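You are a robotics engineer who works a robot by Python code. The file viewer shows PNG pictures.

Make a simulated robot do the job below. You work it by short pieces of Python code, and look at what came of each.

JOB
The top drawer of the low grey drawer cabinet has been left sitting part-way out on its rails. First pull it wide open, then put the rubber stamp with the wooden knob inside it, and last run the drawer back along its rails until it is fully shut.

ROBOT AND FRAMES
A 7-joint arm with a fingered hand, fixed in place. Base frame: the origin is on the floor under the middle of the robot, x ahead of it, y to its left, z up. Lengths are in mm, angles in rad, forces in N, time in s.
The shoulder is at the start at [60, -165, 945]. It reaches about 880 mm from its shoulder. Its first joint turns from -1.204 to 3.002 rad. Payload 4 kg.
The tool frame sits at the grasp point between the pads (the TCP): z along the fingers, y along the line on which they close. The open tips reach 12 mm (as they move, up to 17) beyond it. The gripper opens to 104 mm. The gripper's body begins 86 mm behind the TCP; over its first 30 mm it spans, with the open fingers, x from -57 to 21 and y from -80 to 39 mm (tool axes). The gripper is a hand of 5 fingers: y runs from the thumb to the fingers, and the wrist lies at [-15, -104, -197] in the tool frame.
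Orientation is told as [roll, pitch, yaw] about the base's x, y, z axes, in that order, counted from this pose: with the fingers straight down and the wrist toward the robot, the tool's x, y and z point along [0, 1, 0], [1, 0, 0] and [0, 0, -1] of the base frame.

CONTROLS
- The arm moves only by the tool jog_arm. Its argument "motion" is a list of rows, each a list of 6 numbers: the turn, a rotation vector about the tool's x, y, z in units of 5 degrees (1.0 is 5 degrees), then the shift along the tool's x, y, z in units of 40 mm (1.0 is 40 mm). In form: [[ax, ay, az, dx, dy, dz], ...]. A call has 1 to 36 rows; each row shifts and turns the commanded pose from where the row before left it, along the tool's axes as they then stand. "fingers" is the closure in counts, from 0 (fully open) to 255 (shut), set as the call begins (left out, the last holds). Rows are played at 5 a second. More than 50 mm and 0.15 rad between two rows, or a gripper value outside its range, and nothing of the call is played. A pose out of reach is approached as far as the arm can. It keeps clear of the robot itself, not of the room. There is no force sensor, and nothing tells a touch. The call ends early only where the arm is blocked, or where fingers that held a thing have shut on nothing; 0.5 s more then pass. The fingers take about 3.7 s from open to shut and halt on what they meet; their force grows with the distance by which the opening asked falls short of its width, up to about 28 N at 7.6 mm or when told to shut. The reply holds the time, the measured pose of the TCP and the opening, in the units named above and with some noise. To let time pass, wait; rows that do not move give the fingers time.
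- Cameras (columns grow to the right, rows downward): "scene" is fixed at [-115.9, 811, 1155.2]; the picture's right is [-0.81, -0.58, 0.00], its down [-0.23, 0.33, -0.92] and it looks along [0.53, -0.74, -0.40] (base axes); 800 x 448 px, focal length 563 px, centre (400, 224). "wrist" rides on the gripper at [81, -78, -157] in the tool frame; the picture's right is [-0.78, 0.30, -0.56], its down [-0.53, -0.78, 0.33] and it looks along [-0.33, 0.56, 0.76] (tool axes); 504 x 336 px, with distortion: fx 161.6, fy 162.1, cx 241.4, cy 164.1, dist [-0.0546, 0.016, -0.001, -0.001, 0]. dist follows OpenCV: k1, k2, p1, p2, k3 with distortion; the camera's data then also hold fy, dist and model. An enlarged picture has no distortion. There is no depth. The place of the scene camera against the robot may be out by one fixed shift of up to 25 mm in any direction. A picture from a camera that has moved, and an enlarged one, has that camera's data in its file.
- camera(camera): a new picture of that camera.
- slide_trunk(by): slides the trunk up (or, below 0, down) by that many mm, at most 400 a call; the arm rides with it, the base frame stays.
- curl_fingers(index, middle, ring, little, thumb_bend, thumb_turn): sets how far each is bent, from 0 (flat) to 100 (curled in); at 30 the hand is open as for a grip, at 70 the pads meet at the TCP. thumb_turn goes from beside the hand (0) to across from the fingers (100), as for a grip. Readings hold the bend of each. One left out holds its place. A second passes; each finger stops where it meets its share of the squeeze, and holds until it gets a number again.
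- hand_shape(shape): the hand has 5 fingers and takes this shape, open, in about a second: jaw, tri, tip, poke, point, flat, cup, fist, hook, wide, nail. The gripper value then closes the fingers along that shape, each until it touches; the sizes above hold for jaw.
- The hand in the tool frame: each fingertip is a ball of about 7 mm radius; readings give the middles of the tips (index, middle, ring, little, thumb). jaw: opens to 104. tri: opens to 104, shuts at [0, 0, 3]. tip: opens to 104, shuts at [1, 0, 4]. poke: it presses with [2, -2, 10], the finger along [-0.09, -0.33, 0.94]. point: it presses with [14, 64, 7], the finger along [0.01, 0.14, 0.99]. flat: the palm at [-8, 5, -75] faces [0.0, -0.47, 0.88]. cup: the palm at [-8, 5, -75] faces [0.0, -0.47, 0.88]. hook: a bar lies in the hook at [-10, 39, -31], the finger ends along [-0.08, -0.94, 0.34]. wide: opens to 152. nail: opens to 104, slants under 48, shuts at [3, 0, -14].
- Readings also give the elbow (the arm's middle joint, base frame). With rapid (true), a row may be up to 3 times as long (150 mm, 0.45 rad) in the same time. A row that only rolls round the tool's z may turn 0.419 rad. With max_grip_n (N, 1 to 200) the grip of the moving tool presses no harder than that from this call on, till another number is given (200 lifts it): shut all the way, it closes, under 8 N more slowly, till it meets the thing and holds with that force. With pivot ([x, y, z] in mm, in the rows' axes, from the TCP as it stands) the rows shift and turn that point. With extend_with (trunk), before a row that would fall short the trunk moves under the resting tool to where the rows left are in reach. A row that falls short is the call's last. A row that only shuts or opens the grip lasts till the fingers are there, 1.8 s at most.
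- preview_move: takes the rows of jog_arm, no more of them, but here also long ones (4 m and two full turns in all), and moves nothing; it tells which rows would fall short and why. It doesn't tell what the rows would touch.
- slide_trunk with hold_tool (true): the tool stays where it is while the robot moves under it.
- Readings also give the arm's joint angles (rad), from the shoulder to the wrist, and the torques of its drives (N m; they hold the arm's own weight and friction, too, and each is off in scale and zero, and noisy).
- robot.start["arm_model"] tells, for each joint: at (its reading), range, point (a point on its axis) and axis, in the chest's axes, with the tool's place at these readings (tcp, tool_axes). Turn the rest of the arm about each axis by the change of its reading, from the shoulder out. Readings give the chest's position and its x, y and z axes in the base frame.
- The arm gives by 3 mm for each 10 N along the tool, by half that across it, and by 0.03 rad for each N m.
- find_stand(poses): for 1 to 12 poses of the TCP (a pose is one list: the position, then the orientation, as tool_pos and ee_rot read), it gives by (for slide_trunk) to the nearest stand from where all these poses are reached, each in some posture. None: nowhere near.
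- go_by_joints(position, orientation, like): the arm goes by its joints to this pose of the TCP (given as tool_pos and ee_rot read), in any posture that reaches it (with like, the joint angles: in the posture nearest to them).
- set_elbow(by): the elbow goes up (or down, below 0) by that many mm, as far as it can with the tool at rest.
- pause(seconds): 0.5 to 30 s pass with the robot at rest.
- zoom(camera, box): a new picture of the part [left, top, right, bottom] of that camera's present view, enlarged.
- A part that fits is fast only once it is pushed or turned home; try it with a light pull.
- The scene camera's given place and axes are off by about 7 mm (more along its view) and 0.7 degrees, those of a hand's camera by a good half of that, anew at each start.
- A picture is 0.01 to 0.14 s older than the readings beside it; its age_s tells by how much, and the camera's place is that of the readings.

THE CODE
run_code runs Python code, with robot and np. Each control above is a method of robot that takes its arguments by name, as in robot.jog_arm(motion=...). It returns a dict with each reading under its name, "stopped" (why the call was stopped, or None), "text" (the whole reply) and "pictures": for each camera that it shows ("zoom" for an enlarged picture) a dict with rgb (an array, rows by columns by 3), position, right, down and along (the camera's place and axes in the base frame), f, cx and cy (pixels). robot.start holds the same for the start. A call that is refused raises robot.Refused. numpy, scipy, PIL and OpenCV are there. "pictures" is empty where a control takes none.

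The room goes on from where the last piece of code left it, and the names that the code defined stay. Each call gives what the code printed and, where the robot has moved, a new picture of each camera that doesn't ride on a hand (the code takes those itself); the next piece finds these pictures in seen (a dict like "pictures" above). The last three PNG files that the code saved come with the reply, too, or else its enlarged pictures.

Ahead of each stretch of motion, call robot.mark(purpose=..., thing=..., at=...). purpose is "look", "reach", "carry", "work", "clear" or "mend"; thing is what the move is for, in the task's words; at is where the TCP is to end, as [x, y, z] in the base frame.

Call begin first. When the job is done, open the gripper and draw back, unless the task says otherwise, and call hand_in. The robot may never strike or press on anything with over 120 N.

Request:
begin()

```text
The code runs in /workdir/runs/start0.
time_s: 0.0
tool_pos: [333.6, 189.4, 1064.5]
ee_rot: [-0.001, 0.002, -0.001]
grip_width: 103.7
shape: jaw
bend: [30.0, 30.0, 30.0, 30.0, 30.0, 97.0]
fingertips: [[6.4, 58.0, 2.7], [-11.9, 58.8, 4.0], [-28.0, 59.1, 0.1], [-42.8, 56.6, -19.7], [0.1, -60.0, 1.6]]
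joint angles: [2.573, -0.003, -1.48, 1.576, -1.213, 1.653, -1.531]
joint torques: [8.79, 5.54, 4.4, -4.68, -0.87, 0.09, 0.0]
elbow: [240.3, -144.2, 1232.8]
trunk travel left (down, up): [-440.0, 470.0]
chest position: [1.8, -0.0, 944.9]
chest axes: [[1.0, -0.0002, -0.0016], [0.0002, 1.0, 0.0004], [0.0016, -0.0004, 1.0]]
at 0 s; pictures: scene
```

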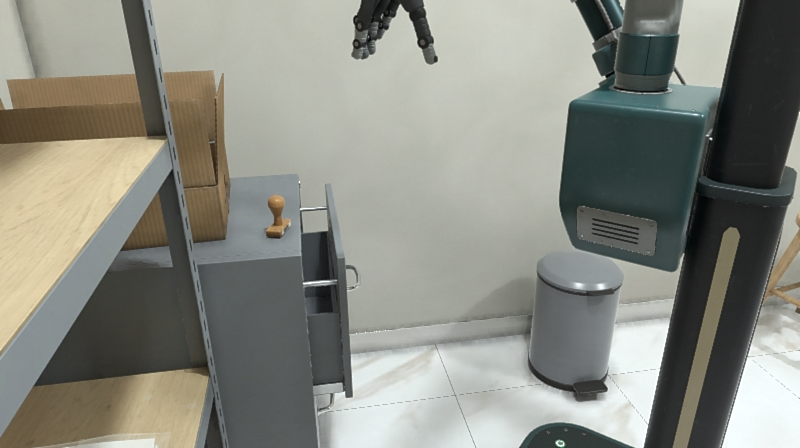

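```python
from PIL import Image
import json
print({k:v for k,v in robot.start.items() if k not in('pictures','text')})
def save(p,n,s=1):
    im=Image.fromarray(np.asarray(p['rgb']).astype(np.uint8))
    if s!=1: im=im.resize((im.width*s,im.height*s),Image.LANCZOS)
    im.save(n)
w=robot.camera(camera='wrist')['pictures']['wrist']
print({k:v for k,v in w.items() if k!='rgb'})
save(w,'w0.png',2)
z1=robot.zoom(camera='scene',box=[200,150,400,300])['pictures']['zoom']
print({k:v for k,v in z1.items() if k!='rgb'},z1['rgb'].shape)
save(z1,'z1.png')
z2=robot.zoom(camera='scene',box=[240,260,440,448])['pictures']['zoom']
save(z2,'z2.png')
print({k:v for k,v in z2.items() if k!='rgb'},z2['rgb'].shape)
```

```text
{'stopped': None, 'time_s': 0.0, 'tool_pos': [333.6, 189.4, 1064.5], 'ee_rot': [-0.001, 0.002, -0.001], 'grip_width': 103.7, 'shape': 'jaw', 'bend': [30.0, 30.0, 30.0, 30.0, 30.0, 97.0], 'fingertips': [[6.4, 58.0, 2.7], [-11.9, 58.8, 4.0], [-28.0, 59.1, 0.1], [-42.8, 56.6, -19.7], [0.1, -60.0, 1.6]], 'joint angles': [2.573, -0.003, -1.48, 1.576, -1.213, 1.653, -1.531], 'joint torques': [8.79, 5.54, 4.4, -4.68, -0.87, 0.09, 0.0], 'elbow': [240.3, -144.2, 1232.8], 'trunk travel left (down, up)': [-440.0, 470.0], 'chest position': [1.8, -0.0, 944.9], 'chest axes': [[1.0, -0.0002, -0.0016], [0.0002, 1.0, 0.0004], [0.0016, -0.0004, 1.0]], 'arm_model': {'at': [2.57349, -0.00297, -1.48056, 1.5769, -1.21265, 1.65213, -1.5303], 'range': [[-1.15192, 2.96706], [-0.40143, 2.56563], [-2.56563, 2.56563], [0.03491, 2.51327], [-2.86234, 2.86234], [-2.00713, 2.00713], [-3.00197, 3.00197]], 'point': [[58.5, -94.6, 0.0], [58.5, -164.6, 0.1], [113.2, -164.3, 86.1], [239.4, -143.6, 287.9], [241.9, -41.4, 308.9], [224.3, 175.3, 317.6], [257.5, 175.3, 273.8]], 'axis': [[0.0, -1.0, 0.0004],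 [0.8438, -0.0002, -0.5367], [0.5367, 0.0033, 0.8438], [-0.8402, -0.0898, 0.5348], [-0.0808, 0.9959, 0.0403], [-0.7967, -0.0403, -0.603], [0.6035, -0.0003, -0.7974]], 'slides': [False, False, False, False, False, False, False], 'tcp': [329.1, 190.2, 120.6], 'tool_axes': [[0.0003, 1.0, -0.0002], [1.0, -0.0003, 0.0021], [0.0021, -0.0002, -1.0]]}}
{'position': array([ 254.9,  272.6, 1221.5]), 'right': array([ 0.297 , -0.7774,  0.5545]), 'down': array([-0.7782, -0.5336, -0.3313]), 'along': array([ 0.5535, -0.333 , -0.7634]), 'f': 161.6, 'cx': 241.4, 'cy': 164.1, 'fy': 162.1, 'dist': array([-0.0546,  0.016 , -0.001 , -0.001 ,  0.    ]), 'model': 'radial', 'age_s': 0.046}
{'position': array([-115.9,  811. , 1155.2]), 'right': array([-0.8122, -0.5834,  0.    ]), 'down': array([-0.2346,  0.3266, -0.9156]), 'along': array([ 0.5342, -0.7436, -0.4021]), 'f': 1681.4, 'cx': 698.7, 'cy': 221.0, 'age_s': 0.108} (448, 800, 3)
{'position': array([-115.9,  811. , 1155.2]), 'right': array([-0.8122, -0.5834,  0.    ]), 'down': array([-0.2346,  0.3266, -0.9156]), 'along': array([ 0.5342, -0.7436, -0.4021]), 'f': 1341.5, 'cx': 543.0, 'cy': -85.8, 'age_s': 0.108} (448, 800, 3)
at 0 s; pictures: w0.png, z1.png, z2.png
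```

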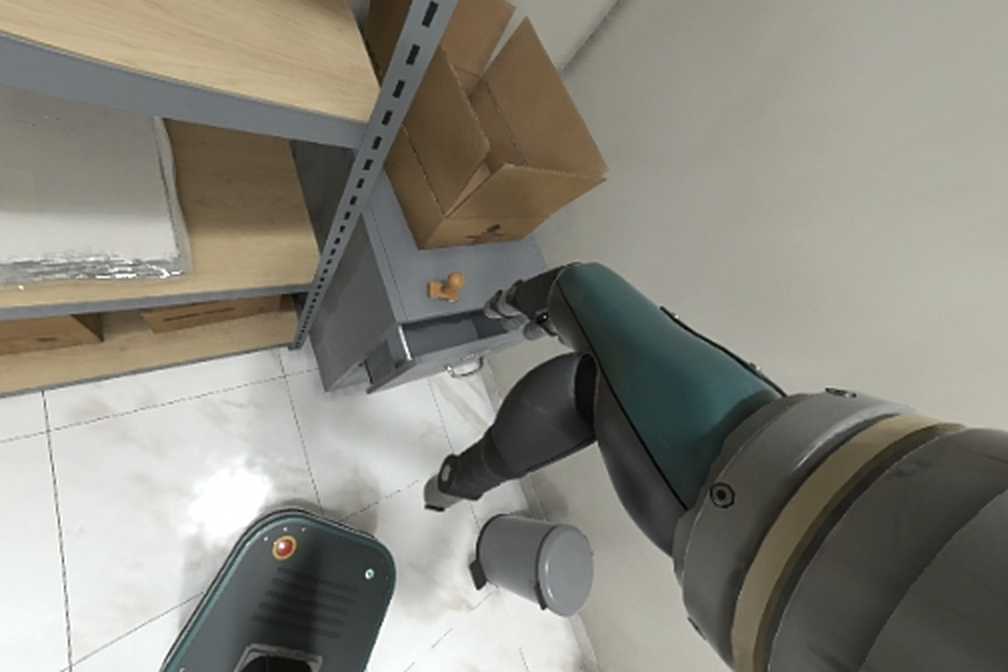

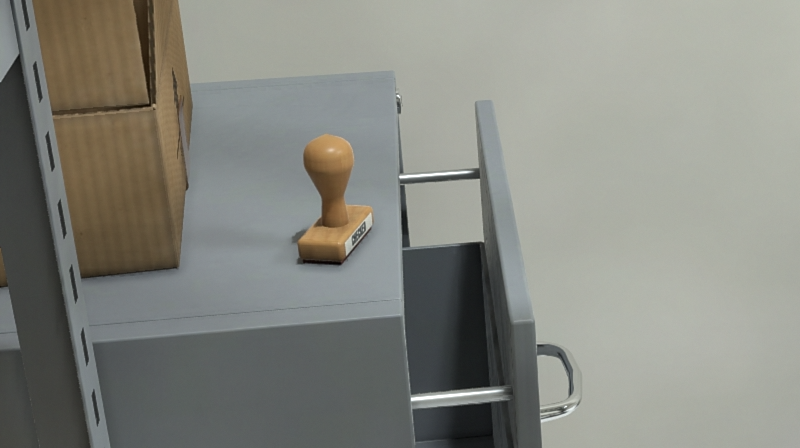

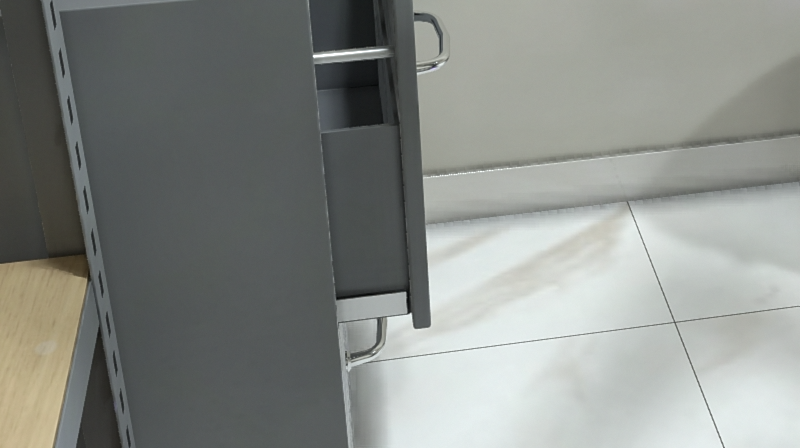

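```python
import cv2
from scipy.spatial.transform import Rotation as Rot
def ray(p,u,v):
    if 'dist' in p and p.get('dist') is not None:
        K=np.array([[p['f'],0,p['cx']],[0,p.get('fy',p['f']),p['cy']],[0,0,1]])
        x,y=cv2.undistortPoints(np.array([[[u,v]]],float),K,np.array(p['dist'],float))[0,0]
    else:
        x,y=(u-p['cx'])/p['f'],(v-p['cy'])/p.get('fy',p['f'])
    d=x*np.array(p['right'])+y*np.array(p['down'])+np.array(p['along'])
    return np.array(p['position'],float),d/np.linalg.norm(d)
def tri(*obs):
    A=np.zeros((3,3));b=np.zeros(3);rs=[ray(*o) for o in obs]
    for o,d in rs:
        M=np.eye(3)-np.outer(d,d);A+=M;b+=M@o
    X=np.linalg.solve(A,b)
    return X.round(1),[round(float(np.linalg.norm(np.cross(X-o,d))),1) for o,d in rs]
def onz(p,u,v,z):
    o,d=ray(p,u,v);return (o+d*(z-o[2])/d[2]).round(1)
def proj(p,X):
    X=np.array(X,float)-p['position']
    c=np.array([X@p['right'],X@p['down'],X@p['along']])
    if p.get('dist') is not None:
        K=np.array([[p['f'],0,p['cx']],[0,p.get('fy',p['f']),p['cy']],[0,0,1]])
        return cv2.projectPoints(c[None],np.zeros(3),np.zeros(3),K,np.array(p['dist'],float))[0][0,0]
    return np.array([p['cx']+p['f']*c[0]/c[2],p['cy']+p.get('fy',p['f'])*c[1]/c[2]])
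def zoom(cam,box,n=None,s=1):
    p=robot.zoom(camera=cam,box=box)['pictures']['zoom']
    if n: save(p,n,s)
    return p
wz1=zoom('wrist',[170,110,290,200],'wz1.png',2)
print({k:v for k,v in wz1.items() if k!='rgb'},wz1['rgb'].shape)
z3=zoom('scene',[290,240,400,310],'z3.png')
z4=zoom('scene',[220,180,340,250],'z4.png')
```

```text
{'position': array([ 254.9,  272.6, 1221.5]), 'right': array([ 0.297 , -0.7774,  0.5545]), 'down': array([-0.7782, -0.5336, -0.3313]), 'along': array([ 0.5535, -0.333 , -0.7634]), 'f': 589.6, 'cx': 294.1, 'cy': 199.4, 'age_s': 0.046} (332, 504, 3)
at 0 s; pictures: wz1.png, z3.png, z4.png
```

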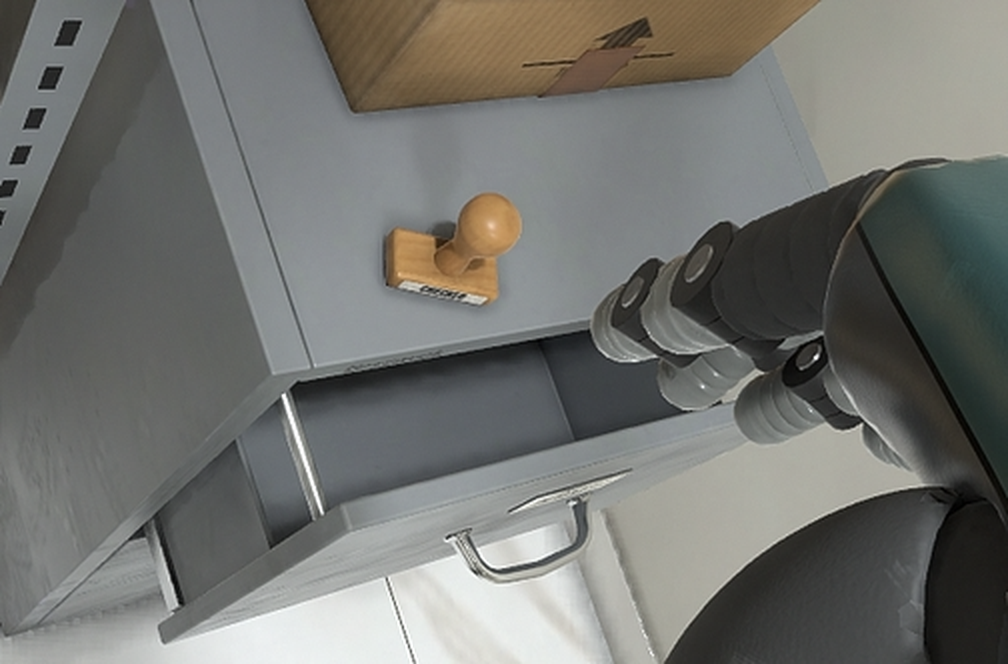

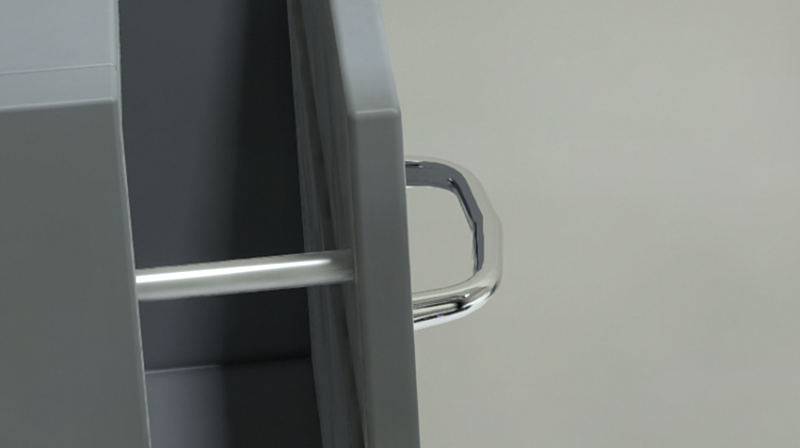

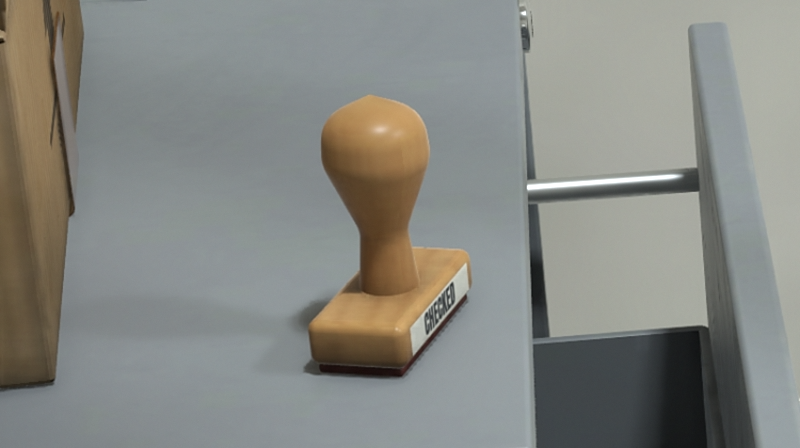

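```python
def W(u,v,p=None,s=2):
    return (p or wz1,(u+.5)/s-.5,(v+.5)/s-.5)
print('cab near top corner',tri(W(273,374),(z3,118,98)))
print('front top near outer',tri(W(351,532),(z3,399,110)))
print('front top near inner',tri(W(340,505),(z3,351,113)))
print('front bottom near outer',tri(W(165,644),(z2,430,326)))
print('knob',tri(W(490,225),(z4,375,145)))
print('box corner',tri(W(355,112),(z1,179,267)))
print('rod near at front',tri(W(318,515),(z3,330,267)))
print('stamp corner',tri(W(386,286),(z4,404,376)))
print('handle near corner',tri(W(492,577),(z3,485,290)))
print('handle far corner',tri(W(579,550),(z3,462,178)))
```

```text
cab near top corner (array([527.5, 208.9, 717.1]), [1.0, 1.0])
front top near outer (array([490.1, 136.3, 694.1]), [0.6, 0.6])
front top near inner (array([498.6, 147.3, 695.2]), [0.2, 0.2])
front bottom near outer (array([486.5, 138. , 380.9]), [1.1, 1.1])
knob (array([632. , 161.4, 775. ]), [0.6, 0.6])
box corner (array([689. , 240.3, 715.8]), [2.2, 2.2])
rod near at front (array([513.7, 142.4, 638.6]), [0.7, 0.7])
stamp corner (array([606.3, 181.7, 716.6]), [1.0, 1.0])
handle near corner (array([582.3,  -5.1, 539.2]), [0.1, 0.1])
handle far corner (array([634.1, -57.1, 543.3]), [1.4, 1.4])
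at 0 s; pictures: none, as the robot has not moved
```

```python
Z=716.5
a=onz(z1,402,315,Z);b=onz(z1,394,71,Z);c=onz(z1,100,341,Z);d=onz(z1,195,83,Z)
print(a,b,c,d)
ang=lambda v:round(float(np.degrees(np.arctan2(v[1],v[0]))),2)
print('front edge',ang(b-a),np.linalg.norm(b-a),'side',ang(c-a),ang(d-b))
a2=onz(*W(273,374),Z);b2=onz(*W(588,318),Z);c2=onz(*W(153,0),Z)
print(a2,b2,c2,ang(b2-a2),ang(c2-a2))
print(ang(onz(*W(191,0),Z)-onz(*W(314,366),Z)))
Zf=694.5
f=[onz(z1,534,320,Zf),onz(z1,513,322,Zf),onz(z1,492,100,Zf),onz(z1,476,101,Zf)]
print(f,ang(f[2]-f[0]),np.linalg.norm(f[2]-f[0]))
g=[onz(*W(351,532),Zf),onz(*W(735,421),Zf),onz(*W(340,505),Zf),onz(*W(690,412),Zf)]
print(g,ang(g[1]-g[0]),ang(g[3]-g[2]))
wz2=zoom('wrist',[215,168,250,195],'wz2.png',2)
z5=zoom('scene',[290,360,400,448],'z5.png')
wz3=zoom('wrist',[140,140,230,210],'wz3.png',2)
```

```text
[527.1 208.6 716.5] [ 845.7 -102.2  716.5] [641.2 330.  716.5] [953.2  11.8 716.5]
front edge -44.29 445.0871824710301 side 46.78 46.68
[528.8 209.3 716.5] [668.6  71.  716.5] [672.1 352.2 716.5] -44.69 44.92
45.4
[array([490.2, 136.9, 694.5]), array([498.7, 146.3, 694.5]), array([ 776.1, -141.9,  694.5]), array([ 785. , -132.5,  694.5])] -44.28 399.3347593185447
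[array([489.4, 136.1, 694.5]), array([688.1, -57.8, 694.5]), array([498.8, 147. , 694.5]), array([673. , -24.5, 694.5])] -44.3 -44.55
at 0 s; pictures: wz2.png, z5.png, wz3.png
```

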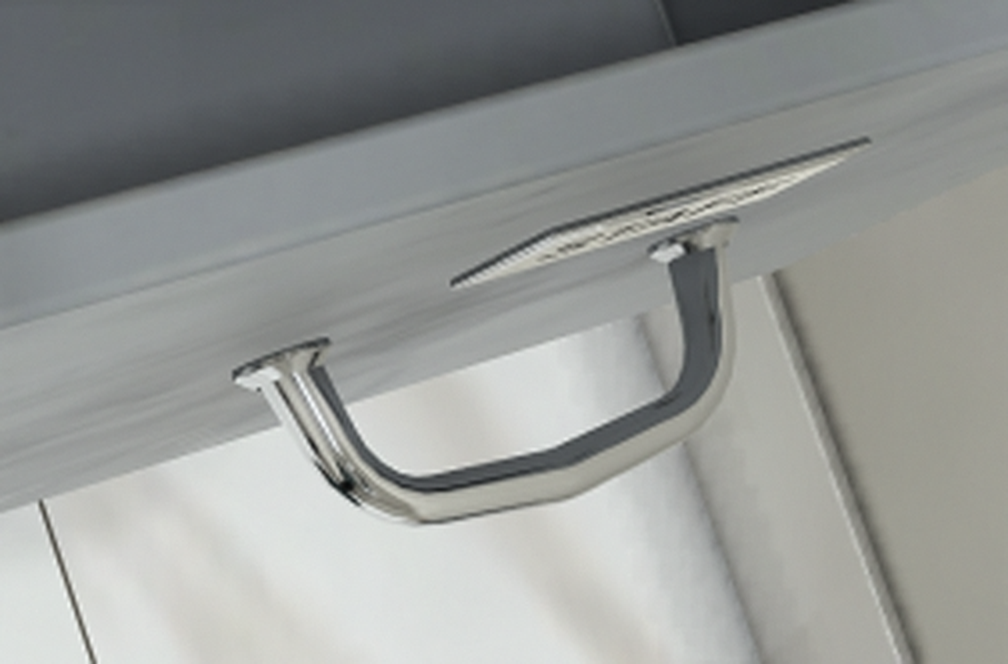

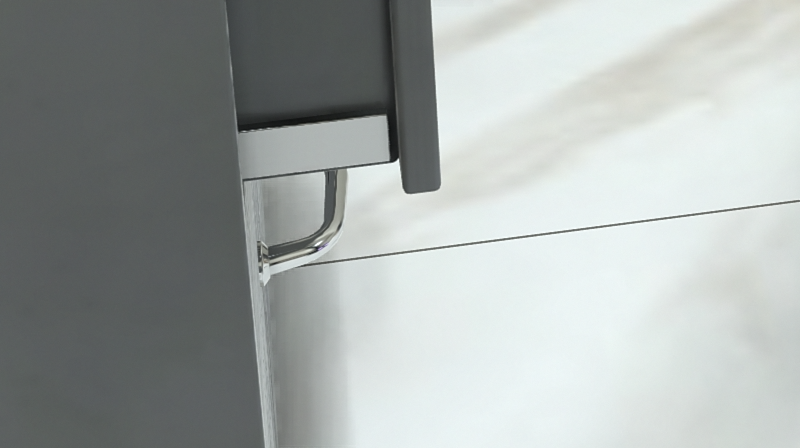

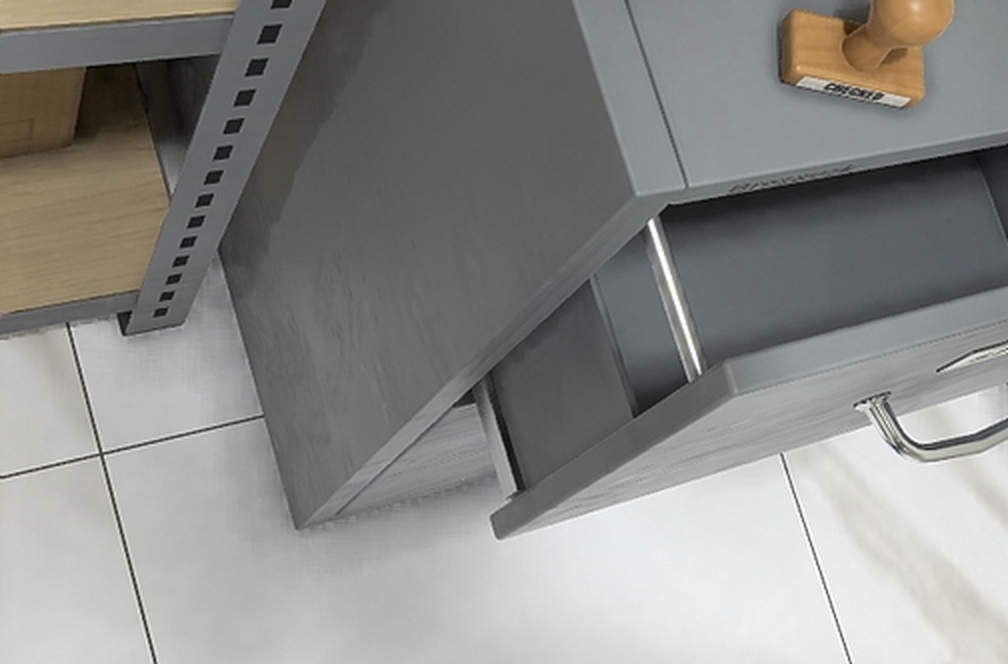

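```python
th=np.radians(-44.3)
U=np.array([np.cos(th),np.sin(th),0]);N=np.array([np.sin(th),-np.cos(th),0]);UP=np.array([0,0,1.])
O=np.array([528,209,0.])
def cab(X): X=np.array(X,float)-O; return np.array([X@U,X@N,X[2]]).round(1)
def wor(u,n,z): return O+u*U+n*N+z*UP
def onplane(p,u,v,nrm,val):
    o,d=ray(p,u,v);t=(val-(o-O)@nrm)/(d@nrm);return o+t*d
print('front',[cab(x) for x in f])
for q in [(282,365),(694,240)]: print('post',cab(onplane(*W(*q,p=wz2),N,78.5)))
for q in [(282,365),(694,240),(345,475),(415,500),(565,472),(680,418),(712,375),(558,447),(573,497),(320,380),(668,280)]: print('handle',q,cab(onz(*W(*q,p=wz2),540)))
print('floor corners',cab(onz(*W(298,528,p=wz3),0)),cab(onz(*W(219,250,p=wz3),0)))
sc=robot.start['pictures']['scene']
print('wall',onz(sc,360,352,0),onz(sc,520,335,0),cab(onz(sc,360,352,0)),cab(onz(sc,520,335,0)))
print('bin top',tri((sc,580,268),(w,566/2,570/2)))
print('estop/base',tri((sc,561,443),(w,369/2,574/2)))
print('shelf post foot',onz(*W(150,330,p=wz3),0),cab(onz(*W(150,330,p=wz3),0)))
print('box',cab(onz(*W(355,112),Z)),cab(onz(*W(730,76),Z)))
print('box top',tri((sc,222,73),(w,607/2,177/2)), tri((sc,218,186),(w,445/2,217/2)))
print('side top',cab(tri(W(273,548),(z2,393,124))[0]), cab(onplane(z2,393,124,U,33)),cab(onplane(z1,482,243,U,412)))
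print('floor far', cab(onplane(z3,150,370,U,408)),cab(onplane(*W(560,390),U,408)))
print('rods',cab(onz(z1,440,177,638.6)),cab(onz(z1,450,398,638.6)))
print('stamp',cab([632,161.4,775]))
for q in [(320,372),(404,376),(467,299)]: print(cab(onz(z4,*q,Z)))
for q in [(395,229),(391,278),(497,297)]: print(cab(onz(*W(*q),Z+18)))
print('knob top',cab(tri(W(494,218),(z4,373,97))[0]))
```

```text
front [array([ 23.3,  78. , 694.5]), array([ 22.8,  65.3, 694.5]), array([422.6,  77.9, 694.5]), array([422.4,  64.9, 694.5])]
post [199.1  78.5 497.3]
post [319.4  78.5 489.2]
handle (282, 365) [173.2  82.4 540. ]
handle (694, 240) [280.6  83.2 540. ]
handle (345, 475) [178.5 107.  540. ]
handle (415, 500) [191.9 116.2 540. ]
handle (565, 472) [228.3 120.9 540. ]
handle (680, 418) [260.6 118.2 540. ]
handle (712, 375) [272.5 111.7 540. ]
handle (558, 447) [228.8 115.5 540. ]
handle (573, 497) [228.1 126.2 540. ]
handle (320, 380) [180.3  87.6 540. ]
handle (668, 280) [270.2  89.6 540. ]
floor corners [ 2.7 -4.8  0. ] [   3.7 -225.5    0. ]
wall [ 903.6 -377.6    0. ] [ 508.3 -782.3    0. ] [678.5 157.5   0. ] [678.2 723.2   0. ]
bin top (array([ 286.3, -611.9,  410.8]), [1.0, 1.0])
estop/base (array([127.3, -87.6, 284.2]), [1.6, 1.6])
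shelf post foot [610.9 372.1   0. ] [ -54.6 -174.6    0. ]
box [  94.  -137.   716.5] [ 401.5 -154.8  716.5]
box top (array([929.3,  21.5, 966.2]), [3.0, 3.0]) (array([694.2, 238.7, 818.9]), [3.3, 3.3])
side top [ 34.   59.9 574.2] [ 33.   59.4 574.9] [412.   62.9 572.4]
floor far [408.   -2.6 389.2] [408.  -28.5 401.5]
rods [401.2  31.7 638.6] [ 36.6  25.2 638.6]
stamp [107.7 -38.6 775. ]
[ 81.3 -57.9 716.5]
[ 74.3 -34.2 716.5]
[126.2 -16.6 716.5]
[ 80.8 -59.6 734.5]
[ 68.7 -33.6 734.5]
[127.  -14.9 734.5]
knob top [ 98.5 -36.2 792.4]
at 0 s; pictures: none, as the robot has not moved
```

```python
AM=robot.start['arm_model']
q0=np.array(AM['at']);PT=np.array(AM['point']);AX=np.array(AM['axis']);AX/=np.linalg.norm(AX,axis=1)[:,None];RG=np.array(AM['range'])
R0=np.array([[0,1,0],[1,0,0],[0,0,-1.]]).T
def Rm(rpy): return Rot.from_euler('xyz',rpy).as_matrix()@R0
def rpy(R): return Rot.from_matrix(R@R0.T).as_euler('xyz')
def fk(q,cz):
    R=np.eye(3);t=np.zeros(3);P=[];A=[]
    for i in range(7):
        P.append(R@PT[i]+t);A.append(R@AX[i])
        Ri=Rot.from_rotvec(AX[i]*(q[i]-q0[i])).as_matrix()
        t=t+R@(PT[i]-Ri@PT[i]);R=R@Ri
    c=np.array([1.8,0,cz])
    return R@np.array(AM['tcp'])+t+c,R@np.array(AM['tool_axes']).T,np.array(P)+c,np.array(A)
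def jac(q,cz):
    p,R,P,A=fk(q,cz);return np.vstack([np.cross(A,p-P).T/1000,A.T])
def ik(p,R,q,cz,it=60):
    q=np.array(q,float)
    for _ in range(it):
        pp,RR,P,A=fk(q,cz)
        e=np.r_[(p-pp)/1000,Rot.from_matrix(R@RR.T).as_rotvec()]
        if np.linalg.norm(e)<1e-4:break
        J=jac(q,cz);dq=J.T@np.linalg.solve(J@J.T+1e-5*np.eye(6),e)
        q=np.clip(q+dq*min(1,.2/np.abs(dq).max()),RG[:,0],RG[:,1])
    return q,np.linalg.norm(e)
YAW=th+np.pi/2
for dn in (35,45,55):
    o=[0,-np.radians(90-dn),YAW]
    poses=[list(wor(222,n,540))+o for n in (110,300,400,520)]+[[632,161,775,0,0,0.5],list(wor(230,130,455))+[0,0,0.2]]
    print(dn,robot.find_stand(poses=[[float(x) for x in p] for p in poses])['text'])
for y in (80,100): print([onplane(sc,u,v,np.array([0,1.,0]),y-209).round() for u,v in [(572,247),(570,103),(560,205),(680,270)]])
zh=zoom('scene',[330,0,470,80],'zh.png')
zc=zoom('scene',[0,200,300,448],'zc.png')
wz4=zoom('wrist',[100,0,320,150],'wz4.png',2)
```

```text
35 by: -100.0
45 by: 0.0
55 by: 0.0
[array([107.,  80., 802.]), array([ 135.,   80., 1004.]), array([131.,  80., 860.]), array([-35.,  80., 809.])]
[array([100., 100., 811.]), array([ 128.,  100., 1008.]), array([125., 100., 868.]), array([-37., 100., 818.])]
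at 0 s; pictures: scene, zh.png, zc.png, wz4.png
```

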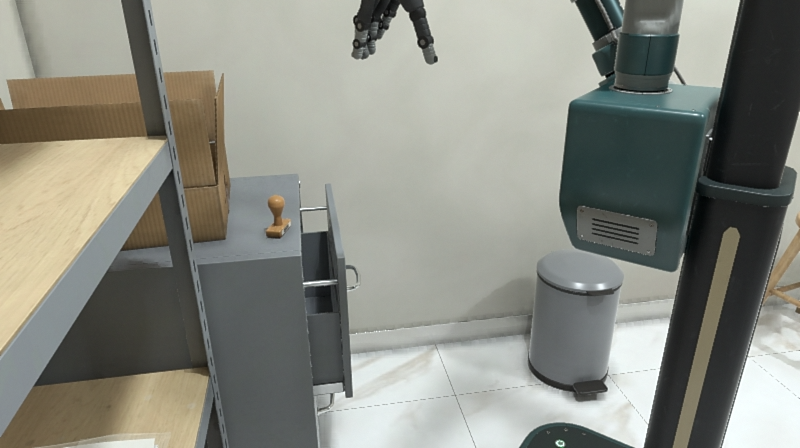

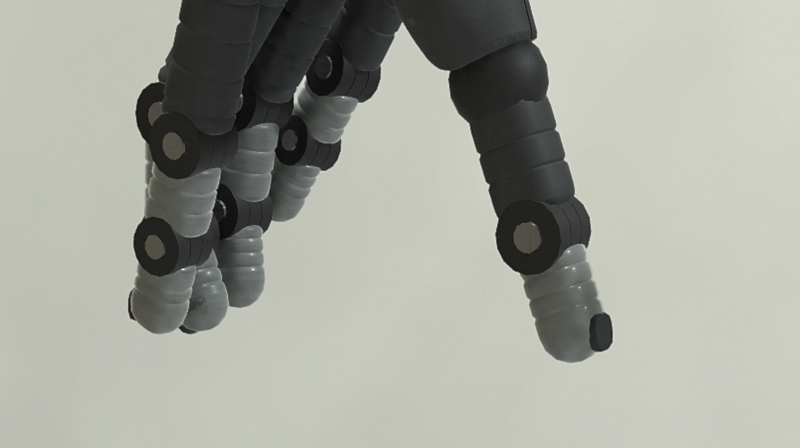

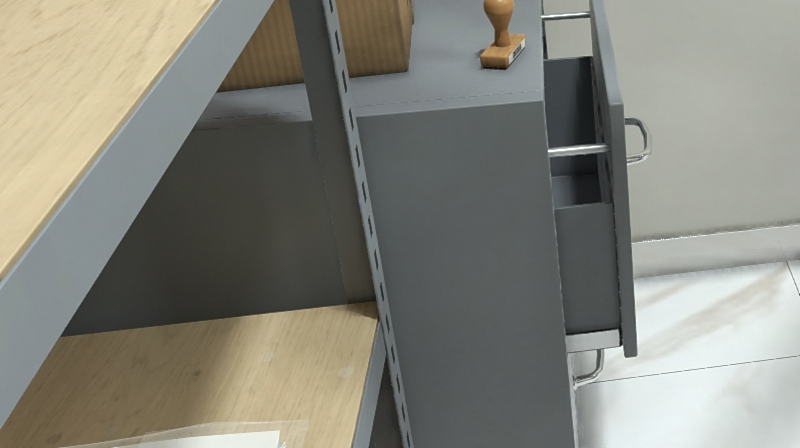

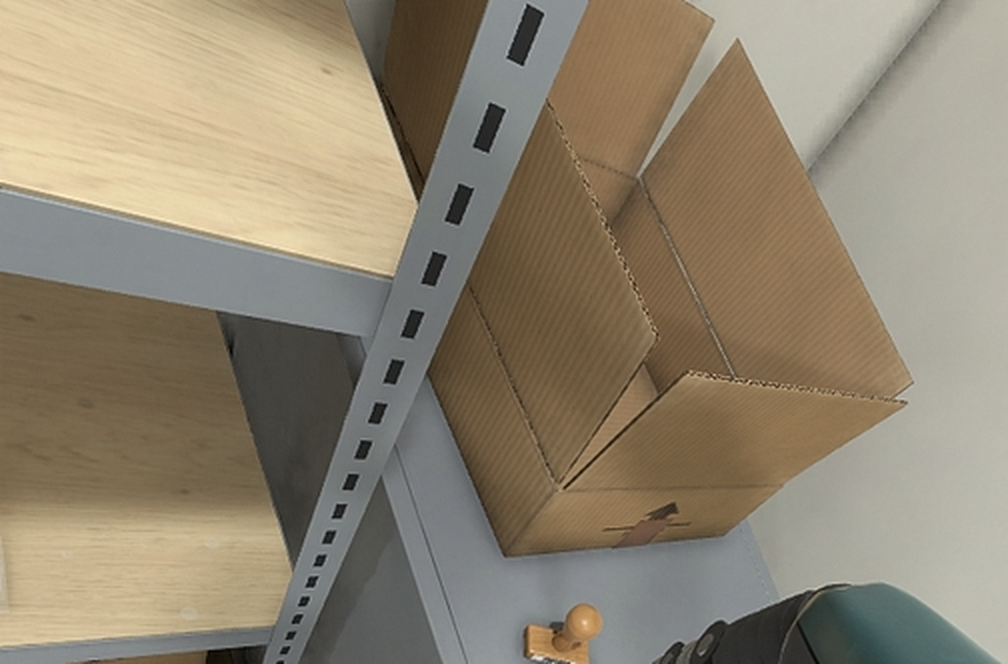

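```python
S=robot.start
def pose(r): return np.array(r['tool_pos'],float),Rm(r['ee_rot'])
def tips(r):
    p,R=pose(r);return p+np.array(r['fingertips'])@R.T
print([proj(zh,t).round() for t in tips(S)])
from scipy.spatial.transform import Slerp
def sim(way,q,cz,step=30):
    out=[]
    p,R,_,_=fk(q,cz)
    for p2,R2 in way:
        n=int(max(np.linalg.norm(p2-p)/step,Rot.from_matrix(R2@R.T).magnitude()/.08))+1
        sl=Slerp([0,1],Rot.from_matrix([R,R2]));em=0
        for s in np.linspace(0,1,n+1)[1:]:
            q,e=ik(p+(p2-p)*s,sl(s).as_matrix(),q,cz);em=max(em,e)
        p,R=p2,R2;P=fk(q,cz)[2]
        print(' tcp',cab(p).round(),'q',q.round(2),'err %.3f'%em,'elb',P[3].round(),cab(P[3]).round(),'wr',cab(P[5]).round())
    return q
def hookpose(u,n,z,dn):
    R=Rm([0,-np.radians(90-dn),YAW]);return wor(u,n,z)-R@np.array([-14,39,-31.]),R
for cz in (845,745):
  for dn in (40,55):
    print(cz,dn)
    sim([hookpose(222,200,680,dn)]+[hookpose(222,n,540,dn) for n in (120,300,450,550)],q0,cz)
```

```text
[array([181., 290.]), array([226., 288.]), array([264., 265.]), array([307., 178.]), array([606., 319.])]
845 40
 tcp [208. 201. 630.] q [ 0.53  1.1  -0.87  2.03 -2.86 -0.01 -2.34] err 0.012 elb [ 157. -460.  706.] [202. 738. 706.] wr [223. 420. 677.]
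 tcp [208. 121. 490.] q [ 0.52  0.72 -1.    1.56 -2.86 -0.19 -2.59] err 0.000 elb [ 203. -376.  619.] [176. 646. 619.] wr [223. 340. 537.]
 tcp [208. 301. 490.] q [ 0.03  1.12 -0.71  1.83 -2.75 -0.44 -2.69] err 0.000 elb [  81. -465.  685.] [150. 794. 685.] wr [223. 520. 537.]
 tcp [208. 451. 490.] q [-0.53  1.48 -0.5   1.83 -2.44 -0.91 -2.94] err 0.000 elb [  55. -502.  801.] [158. 840. 801.] wr [223. 670. 537.]
 tcp [208. 551. 490.] q [-0.49  1.65 -0.85  1.72 -2.32 -1.3  -3.  ] err 0.035 elb [  77. -505.  849.] [176. 826. 849.] wr [223. 770. 537.]
845 55
 tcp [208. 214. 632.] q [ 1.4   1.21 -1.74  2.09 -2.86  0.13 -2.04] err 0.000 elb [ 196. -476.  818.] [241. 722. 818.] wr [223. 413. 734.]
 tcp [208. 134. 492.] q [ 0.82  0.84 -1.32  1.69 -2.86  0.08 -2.36] err 0.000 elb [ 241. -405.  685.] [223. 640. 685.] wr [223. 333. 594.]
 tcp [208. 314. 492.] q [ 0.23  1.27 -0.89  1.98 -2.83 -0.15 -2.48] err 0.000 elb [  99. -485.  737.] [178. 796. 737.] wr [223. 513. 594.]
 tcp [208. 464. 492.] q [-0.33  1.7  -0.74  1.98 -2.26 -0.71 -3.  ] err 0.013 elb [  84. -503.  870.] [180. 820. 870.] wr [223. 663. 594.]
 tcp [208. 564. 492.] q [-0.11  1.8  -1.2   1.87 -2.33 -1.02 -3.  ] err 0.009 elb [  74. -500.  904.] [170. 824. 904.] wr [223. 763. 594.]
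745 40
 tcp [208. 201. 630.] q [ 1.02  1.24 -1.18  2.15 -2.86  0.09 -2.06] err 0.000 elb [ 174. -480.  685.] [228. 740. 685.] wr [223. 420. 677.]
 tcp [208. 121. 490.] q [ 0.66  0.84 -1.01  1.8  -2.86  0.   -2.43] err 0.000 elb [ 216. -407.  564.] [207. 659. 564.] wr [223. 340. 537.]
 tcp [208. 301. 490.] q [-0.09  1.26 -0.43  2.08 -2.74 -0.27 -2.53] err 0.000 elb [  69. -486.  634.] [157. 818. 634.] wr [223. 520. 537.]
 tcp [208. 451. 490.] q [-1.15  1.15  0.69  2.08 -2.86 -0.69 -2.31] err 0.206 elb [ -50. -480.  679.] [ 67. 897. 679.] wr [244. 653. 567.]
 tcp [208. 551. 490.] q [-1.15  0.89  0.89  1.93 -2.86 -1.12 -2.13] err 0.532 elb [-118. -439.  651.] [-10. 915. 652.] wr [259. 759. 574.]
745 55
 tcp [208. 214. 632.] q [ 1.99  1.21 -2.09  2.16 -2.17  0.16 -2.46] err 0.000 elb [ 188. -477.  792.] [236. 728. 792.] wr [223. 413. 734.]
 tcp [208. 134. 492.] q [ 1.18  0.95 -1.54  1.87 -2.8   0.19 -2.18] err 0.000 elb [ 259. -429.  664.] [253. 644. 664.] wr [223. 333. 594.]
 tcp [208. 314. 492.] q [ 0.69  1.48 -1.19  2.17 -2.82 -0.06 -2.26] err 0.000 elb [  98. -501.  712.] [188. 809. 712.] wr [223. 513. 594.]
 tcp [208. 464. 492.] q [ 0.33  1.93 -1.2   2.18 -2.39 -0.63 -2.75] err 0.000 elb [  34. -490.  842.] [135. 845. 842.] wr [223. 663. 594.]
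 tcp [208. 564. 492.] q [ 0.29  2.07 -1.42  2.06 -2.46 -0.98 -2.78] err 0.000 elb [  22. -473.  885.] [114. 841. 885.] wr [223. 763. 594.]
at 0 s; pictures: none, as the robot has not moved
```

```python
def family(p,R,q,cz,n=8,st=.15):
    q,e=ik(p,R,q,cz,200);res=[q]
    for sg in (1,-1):
        qq=q.copy();v0=None
        for i in range(n):
            v=np.linalg.svd(jac(qq,cz))[2][-1]
            if v0 is None: v=v*sg*np.sign(v[0])
            elif v@v0<0: v=-v
            v0=v;qq,e=ik(p,R,qq+v*st*2,cz)
            if e>1e-3:break
            res.append(qq.copy()) if sg>0 else res.insert(0,qq.copy())
    for qq in res:
        P=fk(qq,cz)[2];print('  ',qq.round(2),'elb',P[3].round(),cab(P[3]).round(),'wr',cab(P[5]).round())
    return res
cz=945
print('pre');FA=family(*hookpose(222,150,610,42),[.8,.7,-1.2,1.5,.3,.3,.6],cz)
for dn in (42,):
    q=sim([hookpose(222,n,540,dn) for n in (120,300,450,570)],ik(*hookpose(222,150,610,42),[.8,.7,-1.2,1.5,.3,.3,.6],cz)[0],cz)
print('stamp');FD=family(np.array([632,161,775.]),Rm([0,0,.6]),[1.8,.5,-1.5,1.2,-.5,-.8,.6],cz)
print('stamp');FD=family(np.array([632,161,775.]),Rm([0,0,.6]),q0,cz)
print('drawer');FE=family(wor(222,130,455),Rm([0,0,.4]),q0,cz)
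```

```text
pre
   [ 0.12  0.38 -0.28  1.56 -1.35  0.55  1.72] elb [ 118. -285.  632.] [ 52. 640. 632.] wr [223. 370. 615.]
   [ 0.16  0.48 -0.42  1.56 -1.17  0.43  1.65] elb [ 128. -316.  648.] [ 81. 655. 648.] wr [223. 370. 615.]
   [ 0.21  0.56 -0.54  1.56 -0.96  0.35  1.52] elb [ 139. -338.  663.] [104. 663. 663.] wr [223. 370. 615.]
   [ 0.26  0.62 -0.64  1.56 -0.75  0.29  1.37] elb [ 149. -353.  676.] [121. 667. 676.] wr [223. 370. 615.]
   [ 0.3   0.66 -0.73  1.56 -0.53  0.26  1.2 ] elb [ 157. -364.  686.] [135. 669. 686.] wr [223. 370. 615.]
   [ 0.34  0.7  -0.8   1.56 -0.31  0.24  1.02] elb [ 164. -372.  696.] [146. 670. 696.] wr [223. 370. 615.]
   [ 0.38  0.73 -0.87  1.56 -0.08  0.23  0.84] elb [ 171. -379.  705.] [155. 670. 705.] wr [223. 370. 615.]
   [ 0.43  0.75 -0.94  1.56  0.14  0.23  0.65] elb [ 179. -385.  713.] [165. 669. 714.] wr [223. 370. 615.]
   [ 0.47  0.77 -1.02  1.56  0.35  0.24  0.47] elb [ 186. -390.  723.] [174. 667. 723.] wr [223. 370. 615.]
   [ 0.53  0.8  -1.11  1.56  0.57  0.26  0.29] elb [ 195. -395.  733.] [184. 665. 734.] wr [223. 370. 615.]
   [ 0.6   0.82 -1.22  1.56  0.78  0.3   0.13] elb [ 206. -400.  746.] [195. 661. 746.] wr [223. 370. 615.]
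   [ 0.69  0.83 -1.36  1.56  0.98  0.35 -0.  ] elb [ 219. -404.  762.] [207. 654. 762.] wr [223. 370. 615.]
   [ 0.81  0.84 -1.53  1.56  1.15  0.43 -0.11] elb [ 235. -406.  780.] [220. 644. 780.] wr [223. 370. 615.]
   [ 0.94  0.84 -1.72  1.56  1.3   0.51 -0.18] elb [ 254. -405.  800.] [232. 631. 800.] wr [223. 370. 615.]
   [ 1.08  0.82 -1.92  1.56  1.43  0.61 -0.22] elb [ 274. -400.  822.] [243. 613. 822.] wr [223. 370. 615.]
   [ 1.21  0.77 -2.13  1.56  1.55  0.72 -0.23] elb [ 296. -389.  845.] [252. 590. 845.] wr [223. 370. 615.]
   [ 1.33  0.7  -2.33  1.56  1.66  0.84 -0.23] elb [ 319. -373.  868.] [257. 563. 868.] wr [223. 370. 615.]
 tcp [208. 123. 490.] q [ 0.5   0.59 -1.09  1.25  0.31  0.4   0.45] err 0.000 elb [ 210. -340.  694.] [156. 615. 694.] wr [223. 340. 545.]
 tcp [208. 303. 490.] q [ 0.15  0.97 -0.94  1.53  0.39  0.59  0.36] err 0.000 elb [ 103. -437.  744.] [147. 758. 744.] wr [223. 520. 545.]
 tcp [208. 453. 490.] q [-0.15  1.22 -0.87  1.53  0.51  0.93  0.28] err 0.000 elb [  53. -479.  814.] [141. 824. 814.] wr [223. 670. 545.]
 tcp [208. 573. 490.] q [-0.34  1.33 -0.9   1.38  0.58  1.27  0.24] err 0.000 elb [  40. -491.  850.] [139. 842. 850.] wr [223. 790. 545.]
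stamp
   [ 0.95 -0.4  -0.26  1.26  0.07 -1.63 -0.1 ] elb [325. -27. 781.] [ 20. 311. 781.] wr [102.  67. 972.]
   [ 0.95 -0.4  -0.26  1.26  0.07 -1.63 -0.1 ] elb [325. -27. 781.] [ 20. 311. 781.] wr [102.  67. 972.]
   [ 0.95 -0.4  -0.26  1.26  0.07 -1.63 -0.1 ] elb [325. -27. 781.] [ 20. 311. 781.] wr [102.  67. 972.]
   [ 0.97 -0.34 -0.34  1.26  0.16 -1.62 -0.03] elb [334. -44. 782.] [ 38. 317. 782.] wr [102.  67. 972.]
   [ 1.03 -0.23 -0.51  1.26  0.34 -1.59  0.09] elb [351. -78. 790.] [ 74. 329. 790.] wr [102.  67. 972.]
   [ 1.09 -0.13 -0.67  1.26  0.51 -1.54  0.21] elb [ 366. -109.  806.] [106. 341. 806.] wr [102.  67. 972.]
   [ 1.18 -0.04 -0.84  1.26  0.67 -1.46  0.32] elb [ 379. -137.  829.] [136. 352. 829.] wr [102.  67. 972.]
   [ 1.28  0.04 -1.02  1.26  0.83 -1.37  0.42] elb [ 390. -161.  858.] [159. 361. 858.] wr [102.  67. 972.]
   [ 1.39  0.09 -1.2   1.26  0.98 -1.27  0.5 ] elb [ 396. -177.  892.] [176. 368. 892.] wr [102.  67. 972.]
   [ 1.51  0.13 -1.39  1.26  1.13 -1.16  0.57] elb [ 400. -188.  928.] [185. 374. 928.] wr [102.  67. 972.]
   [ 1.63  0.14 -1.58  1.26  1.27 -1.04  0.62] elb [ 399. -191.  966.] [187. 376. 966.] wr [102.  67. 972.]
   [ 1.75  0.12 -1.77  1.26  1.42 -0.91  0.66] elb [ 395. -187. 1003.] [ 182.  376. 1003.] wr [102.  67. 972.]
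   [ 1.87  0.09 -1.95  1.26  1.58 -0.79  0.67] elb [ 388. -176. 1038.] [ 169.  374. 1038.] wr [102.  67. 972.]
   [ 1.97  0.04 -2.13  1.26  1.75 -0.67  0.65] elb [ 378. -160. 1069.] [ 150.  369. 1068.] wr [102.  67. 972.]
   [ 2.06 -0.03 -2.28  1.26  1.94 -0.56  0.6 ] elb [ 366. -140. 1093.] [ 128.  363. 1093.] wr [102.  67. 972.]
   [ 2.12 -0.09 -2.41  1.26  2.16 -0.47  0.51] elb [ 355. -120. 1110.] [ 106.  356. 1110.] wr [102.  67. 972.]
   [ 2.17 -0.15 -2.52  1.26  2.38 -0.4   0.38] elb [ 344. -101. 1122.] [  85.  350. 1122.] wr [102.  67. 972.]
stamp
   [ 1.05 -0.19 -0.57  1.26 -2.74  1.57 -3.  ] elb [357. -90. 795.] [ 86. 334. 795.] wr [102.  67. 972.]
   [ 1.05 -0.19 -0.57  1.26 -2.74  1.57 -3.  ] elb [357. -91. 795.] [ 87. 334. 795.] wr [102.  67. 972.]
   [ 1.13 -0.09 -0.74  1.26 -2.57  1.51 -2.88] elb [ 372. -121.  814.] [119. 345. 814.] wr [102.  67. 972.]
   [ 1.22 -0.   -0.91  1.26 -2.41  1.43 -2.78] elb [ 384. -147.  840.] [146. 356. 840.] wr [102.  67. 972.]
   [ 1.32  0.06 -1.09  1.26 -2.25  1.34 -2.69] elb [ 393. -168.  871.] [167. 364. 871.] wr [102.  67. 972.]
   [ 1.44  0.11 -1.28  1.26 -2.1   1.23 -2.61] elb [ 398. -182.  906.] [181. 371. 906.] wr [102.  67. 972.]
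   [ 1.56  0.13 -1.47  1.26 -1.96  1.11 -2.55] elb [ 400. -190.  943.] [187. 375. 943.] wr [102.  67. 972.]
   [ 1.68  0.13 -1.66  1.26 -1.81  0.99 -2.5 ] elb [ 398. -190.  981.] [186. 376. 981.] wr [102.  67. 972.]
   [ 1.8   0.11 -1.84  1.26 -1.66  0.86 -2.47] elb [ 393. -183. 1018.] [ 177.  375. 1018.] wr [102.  67. 972.]
   [ 1.91  0.07 -2.02  1.26 -1.5   0.74 -2.47] elb [ 384. -170. 1051.] [ 162.  372. 1051.] wr [102.  67. 972.]
   [ 2.01  0.01 -2.19  1.26 -1.32  0.62 -2.5 ] elb [ 373. -152. 1079.] [ 142.  367. 1079.] wr [102.  67. 972.]
   [ 2.09 -0.05 -2.34  1.26 -1.11  0.52 -2.57] elb [ 362. -132. 1101.] [ 119.  360. 1101.] wr [102.  67. 972.]
   [ 2.15 -0.12 -2.46  1.26 -0.9   0.44 -2.68] elb [ 350. -112. 1116.] [  97.  354. 1116.] wr [102.  67. 972.]
   [ 2.19 -0.18 -2.55  1.26 -0.67  0.38 -2.82] elb [ 341.  -94. 1125.] [  77.  348. 1125.] wr [102.  67. 972.]
   [ 2.2  -0.18 -2.57  1.26 -0.64  0.38 -2.84] elb [ 339.  -91. 1126.] [  75.  347. 1126.] wr [102.  67. 972.]
   [ 2.2  -0.18 -2.57  1.26 -0.64  0.38 -2.84] elb [ 339.  -91. 1126.] [  75.  347. 1126.] wr [102.  67. 972.]
   [ 2.2  -0.18 -2.57  1.26 -0.64  0.38 -2.84] elb [ 339.  -91. 1126.] [  75.  347. 1126.] wr [102.  67. 972.]
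drawer
   [ 0.52  0.34 -0.76  1.36 -2.7   0.93 -2.89] elb [ 236. -265.  671.] [122. 544. 671.] wr [195. 232. 652.]
   [ 0.63  0.42 -0.96  1.36 -2.64  0.87 -2.74] elb [ 256. -289.  695.] [153. 547. 696.] wr [195. 232. 652.]
   [ 0.74  0.48 -1.17  1.36 -2.59  0.81 -2.59] elb [ 276. -306.  723.] [180. 544. 723.] wr [195. 232. 652.]
   [ 0.87  0.52 -1.38  1.36 -2.55  0.74 -2.44] elb [ 297. -315.  751.] [201. 537. 751.] wr [195. 232. 652.]
   [ 1.    0.53 -1.59  1.36 -2.52  0.67 -2.29] elb [ 316. -318.  781.] [216. 525. 781.] wr [195. 232. 652.]
   [ 1.13  0.51 -1.8   1.36 -2.52  0.61 -2.13] elb [ 335. -314.  810.] [227. 509. 810.] wr [195. 232. 652.]
   [ 1.24  0.48 -1.99  1.36 -2.53  0.54 -1.96] elb [ 352. -305.  838.] [233. 491. 838.] wr [195. 232. 652.]
   [ 1.35  0.43 -2.18  1.36 -2.56  0.47 -1.76] elb [ 367. -290.  864.] [233. 470. 864.] wr [195. 232. 652.]
   [ 1.43  0.36 -2.34  1.36 -2.63  0.42 -1.56] elb [ 378. -271.  887.] [228. 448. 887.] wr [195. 232. 652.]
   [ 1.49  0.29 -2.48  1.36 -2.72  0.37 -1.33] elb [ 387. -251.  905.] [221. 428. 905.] wr [195. 232. 652.]
   [ 1.53  0.24 -2.57  1.36 -2.8   0.35 -1.16] elb [ 392. -236.  916.] [214. 413. 916.] wr [195. 232. 652.]
   [ 1.53  0.24 -2.57  1.36 -2.8   0.35 -1.16] elb [ 392. -236.  916.] [214. 413. 916.] wr [195. 232. 652.]
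   [ 1.53  0.24 -2.57  1.36 -2.8   0.35 -1.16] elb [ 392. -236.  916.] [214. 413. 916.] wr [195. 232. 652.]
   [ 1.53  0.24 -2.57  1.36 -2.8   0.35 -1.16] elb [ 392. -236.  916.] [214. 413. 916.] wr [195. 232. 652.]
   [ 1.53  0.24 -2.57  1.36 -2.8   0.35 -1.16] elb [ 392. -236.  916.] [214. 413. 916.] wr [195. 232. 652.]
   [ 1.53  0.24 -2.57  1.36 -2.8   0.35 -1.16] elb [ 392. -236.  916.] [214. 413. 916.] wr [195. 232. 652.]
   [ 1.53  0.24 -2.57  1.36 -2.8   0.35 -1.16] elb [ 392. -236.  916.] [214. 413. 916.] wr [195. 232. 652.]
at 0 s; pictures: none, as the robot has not moved
```

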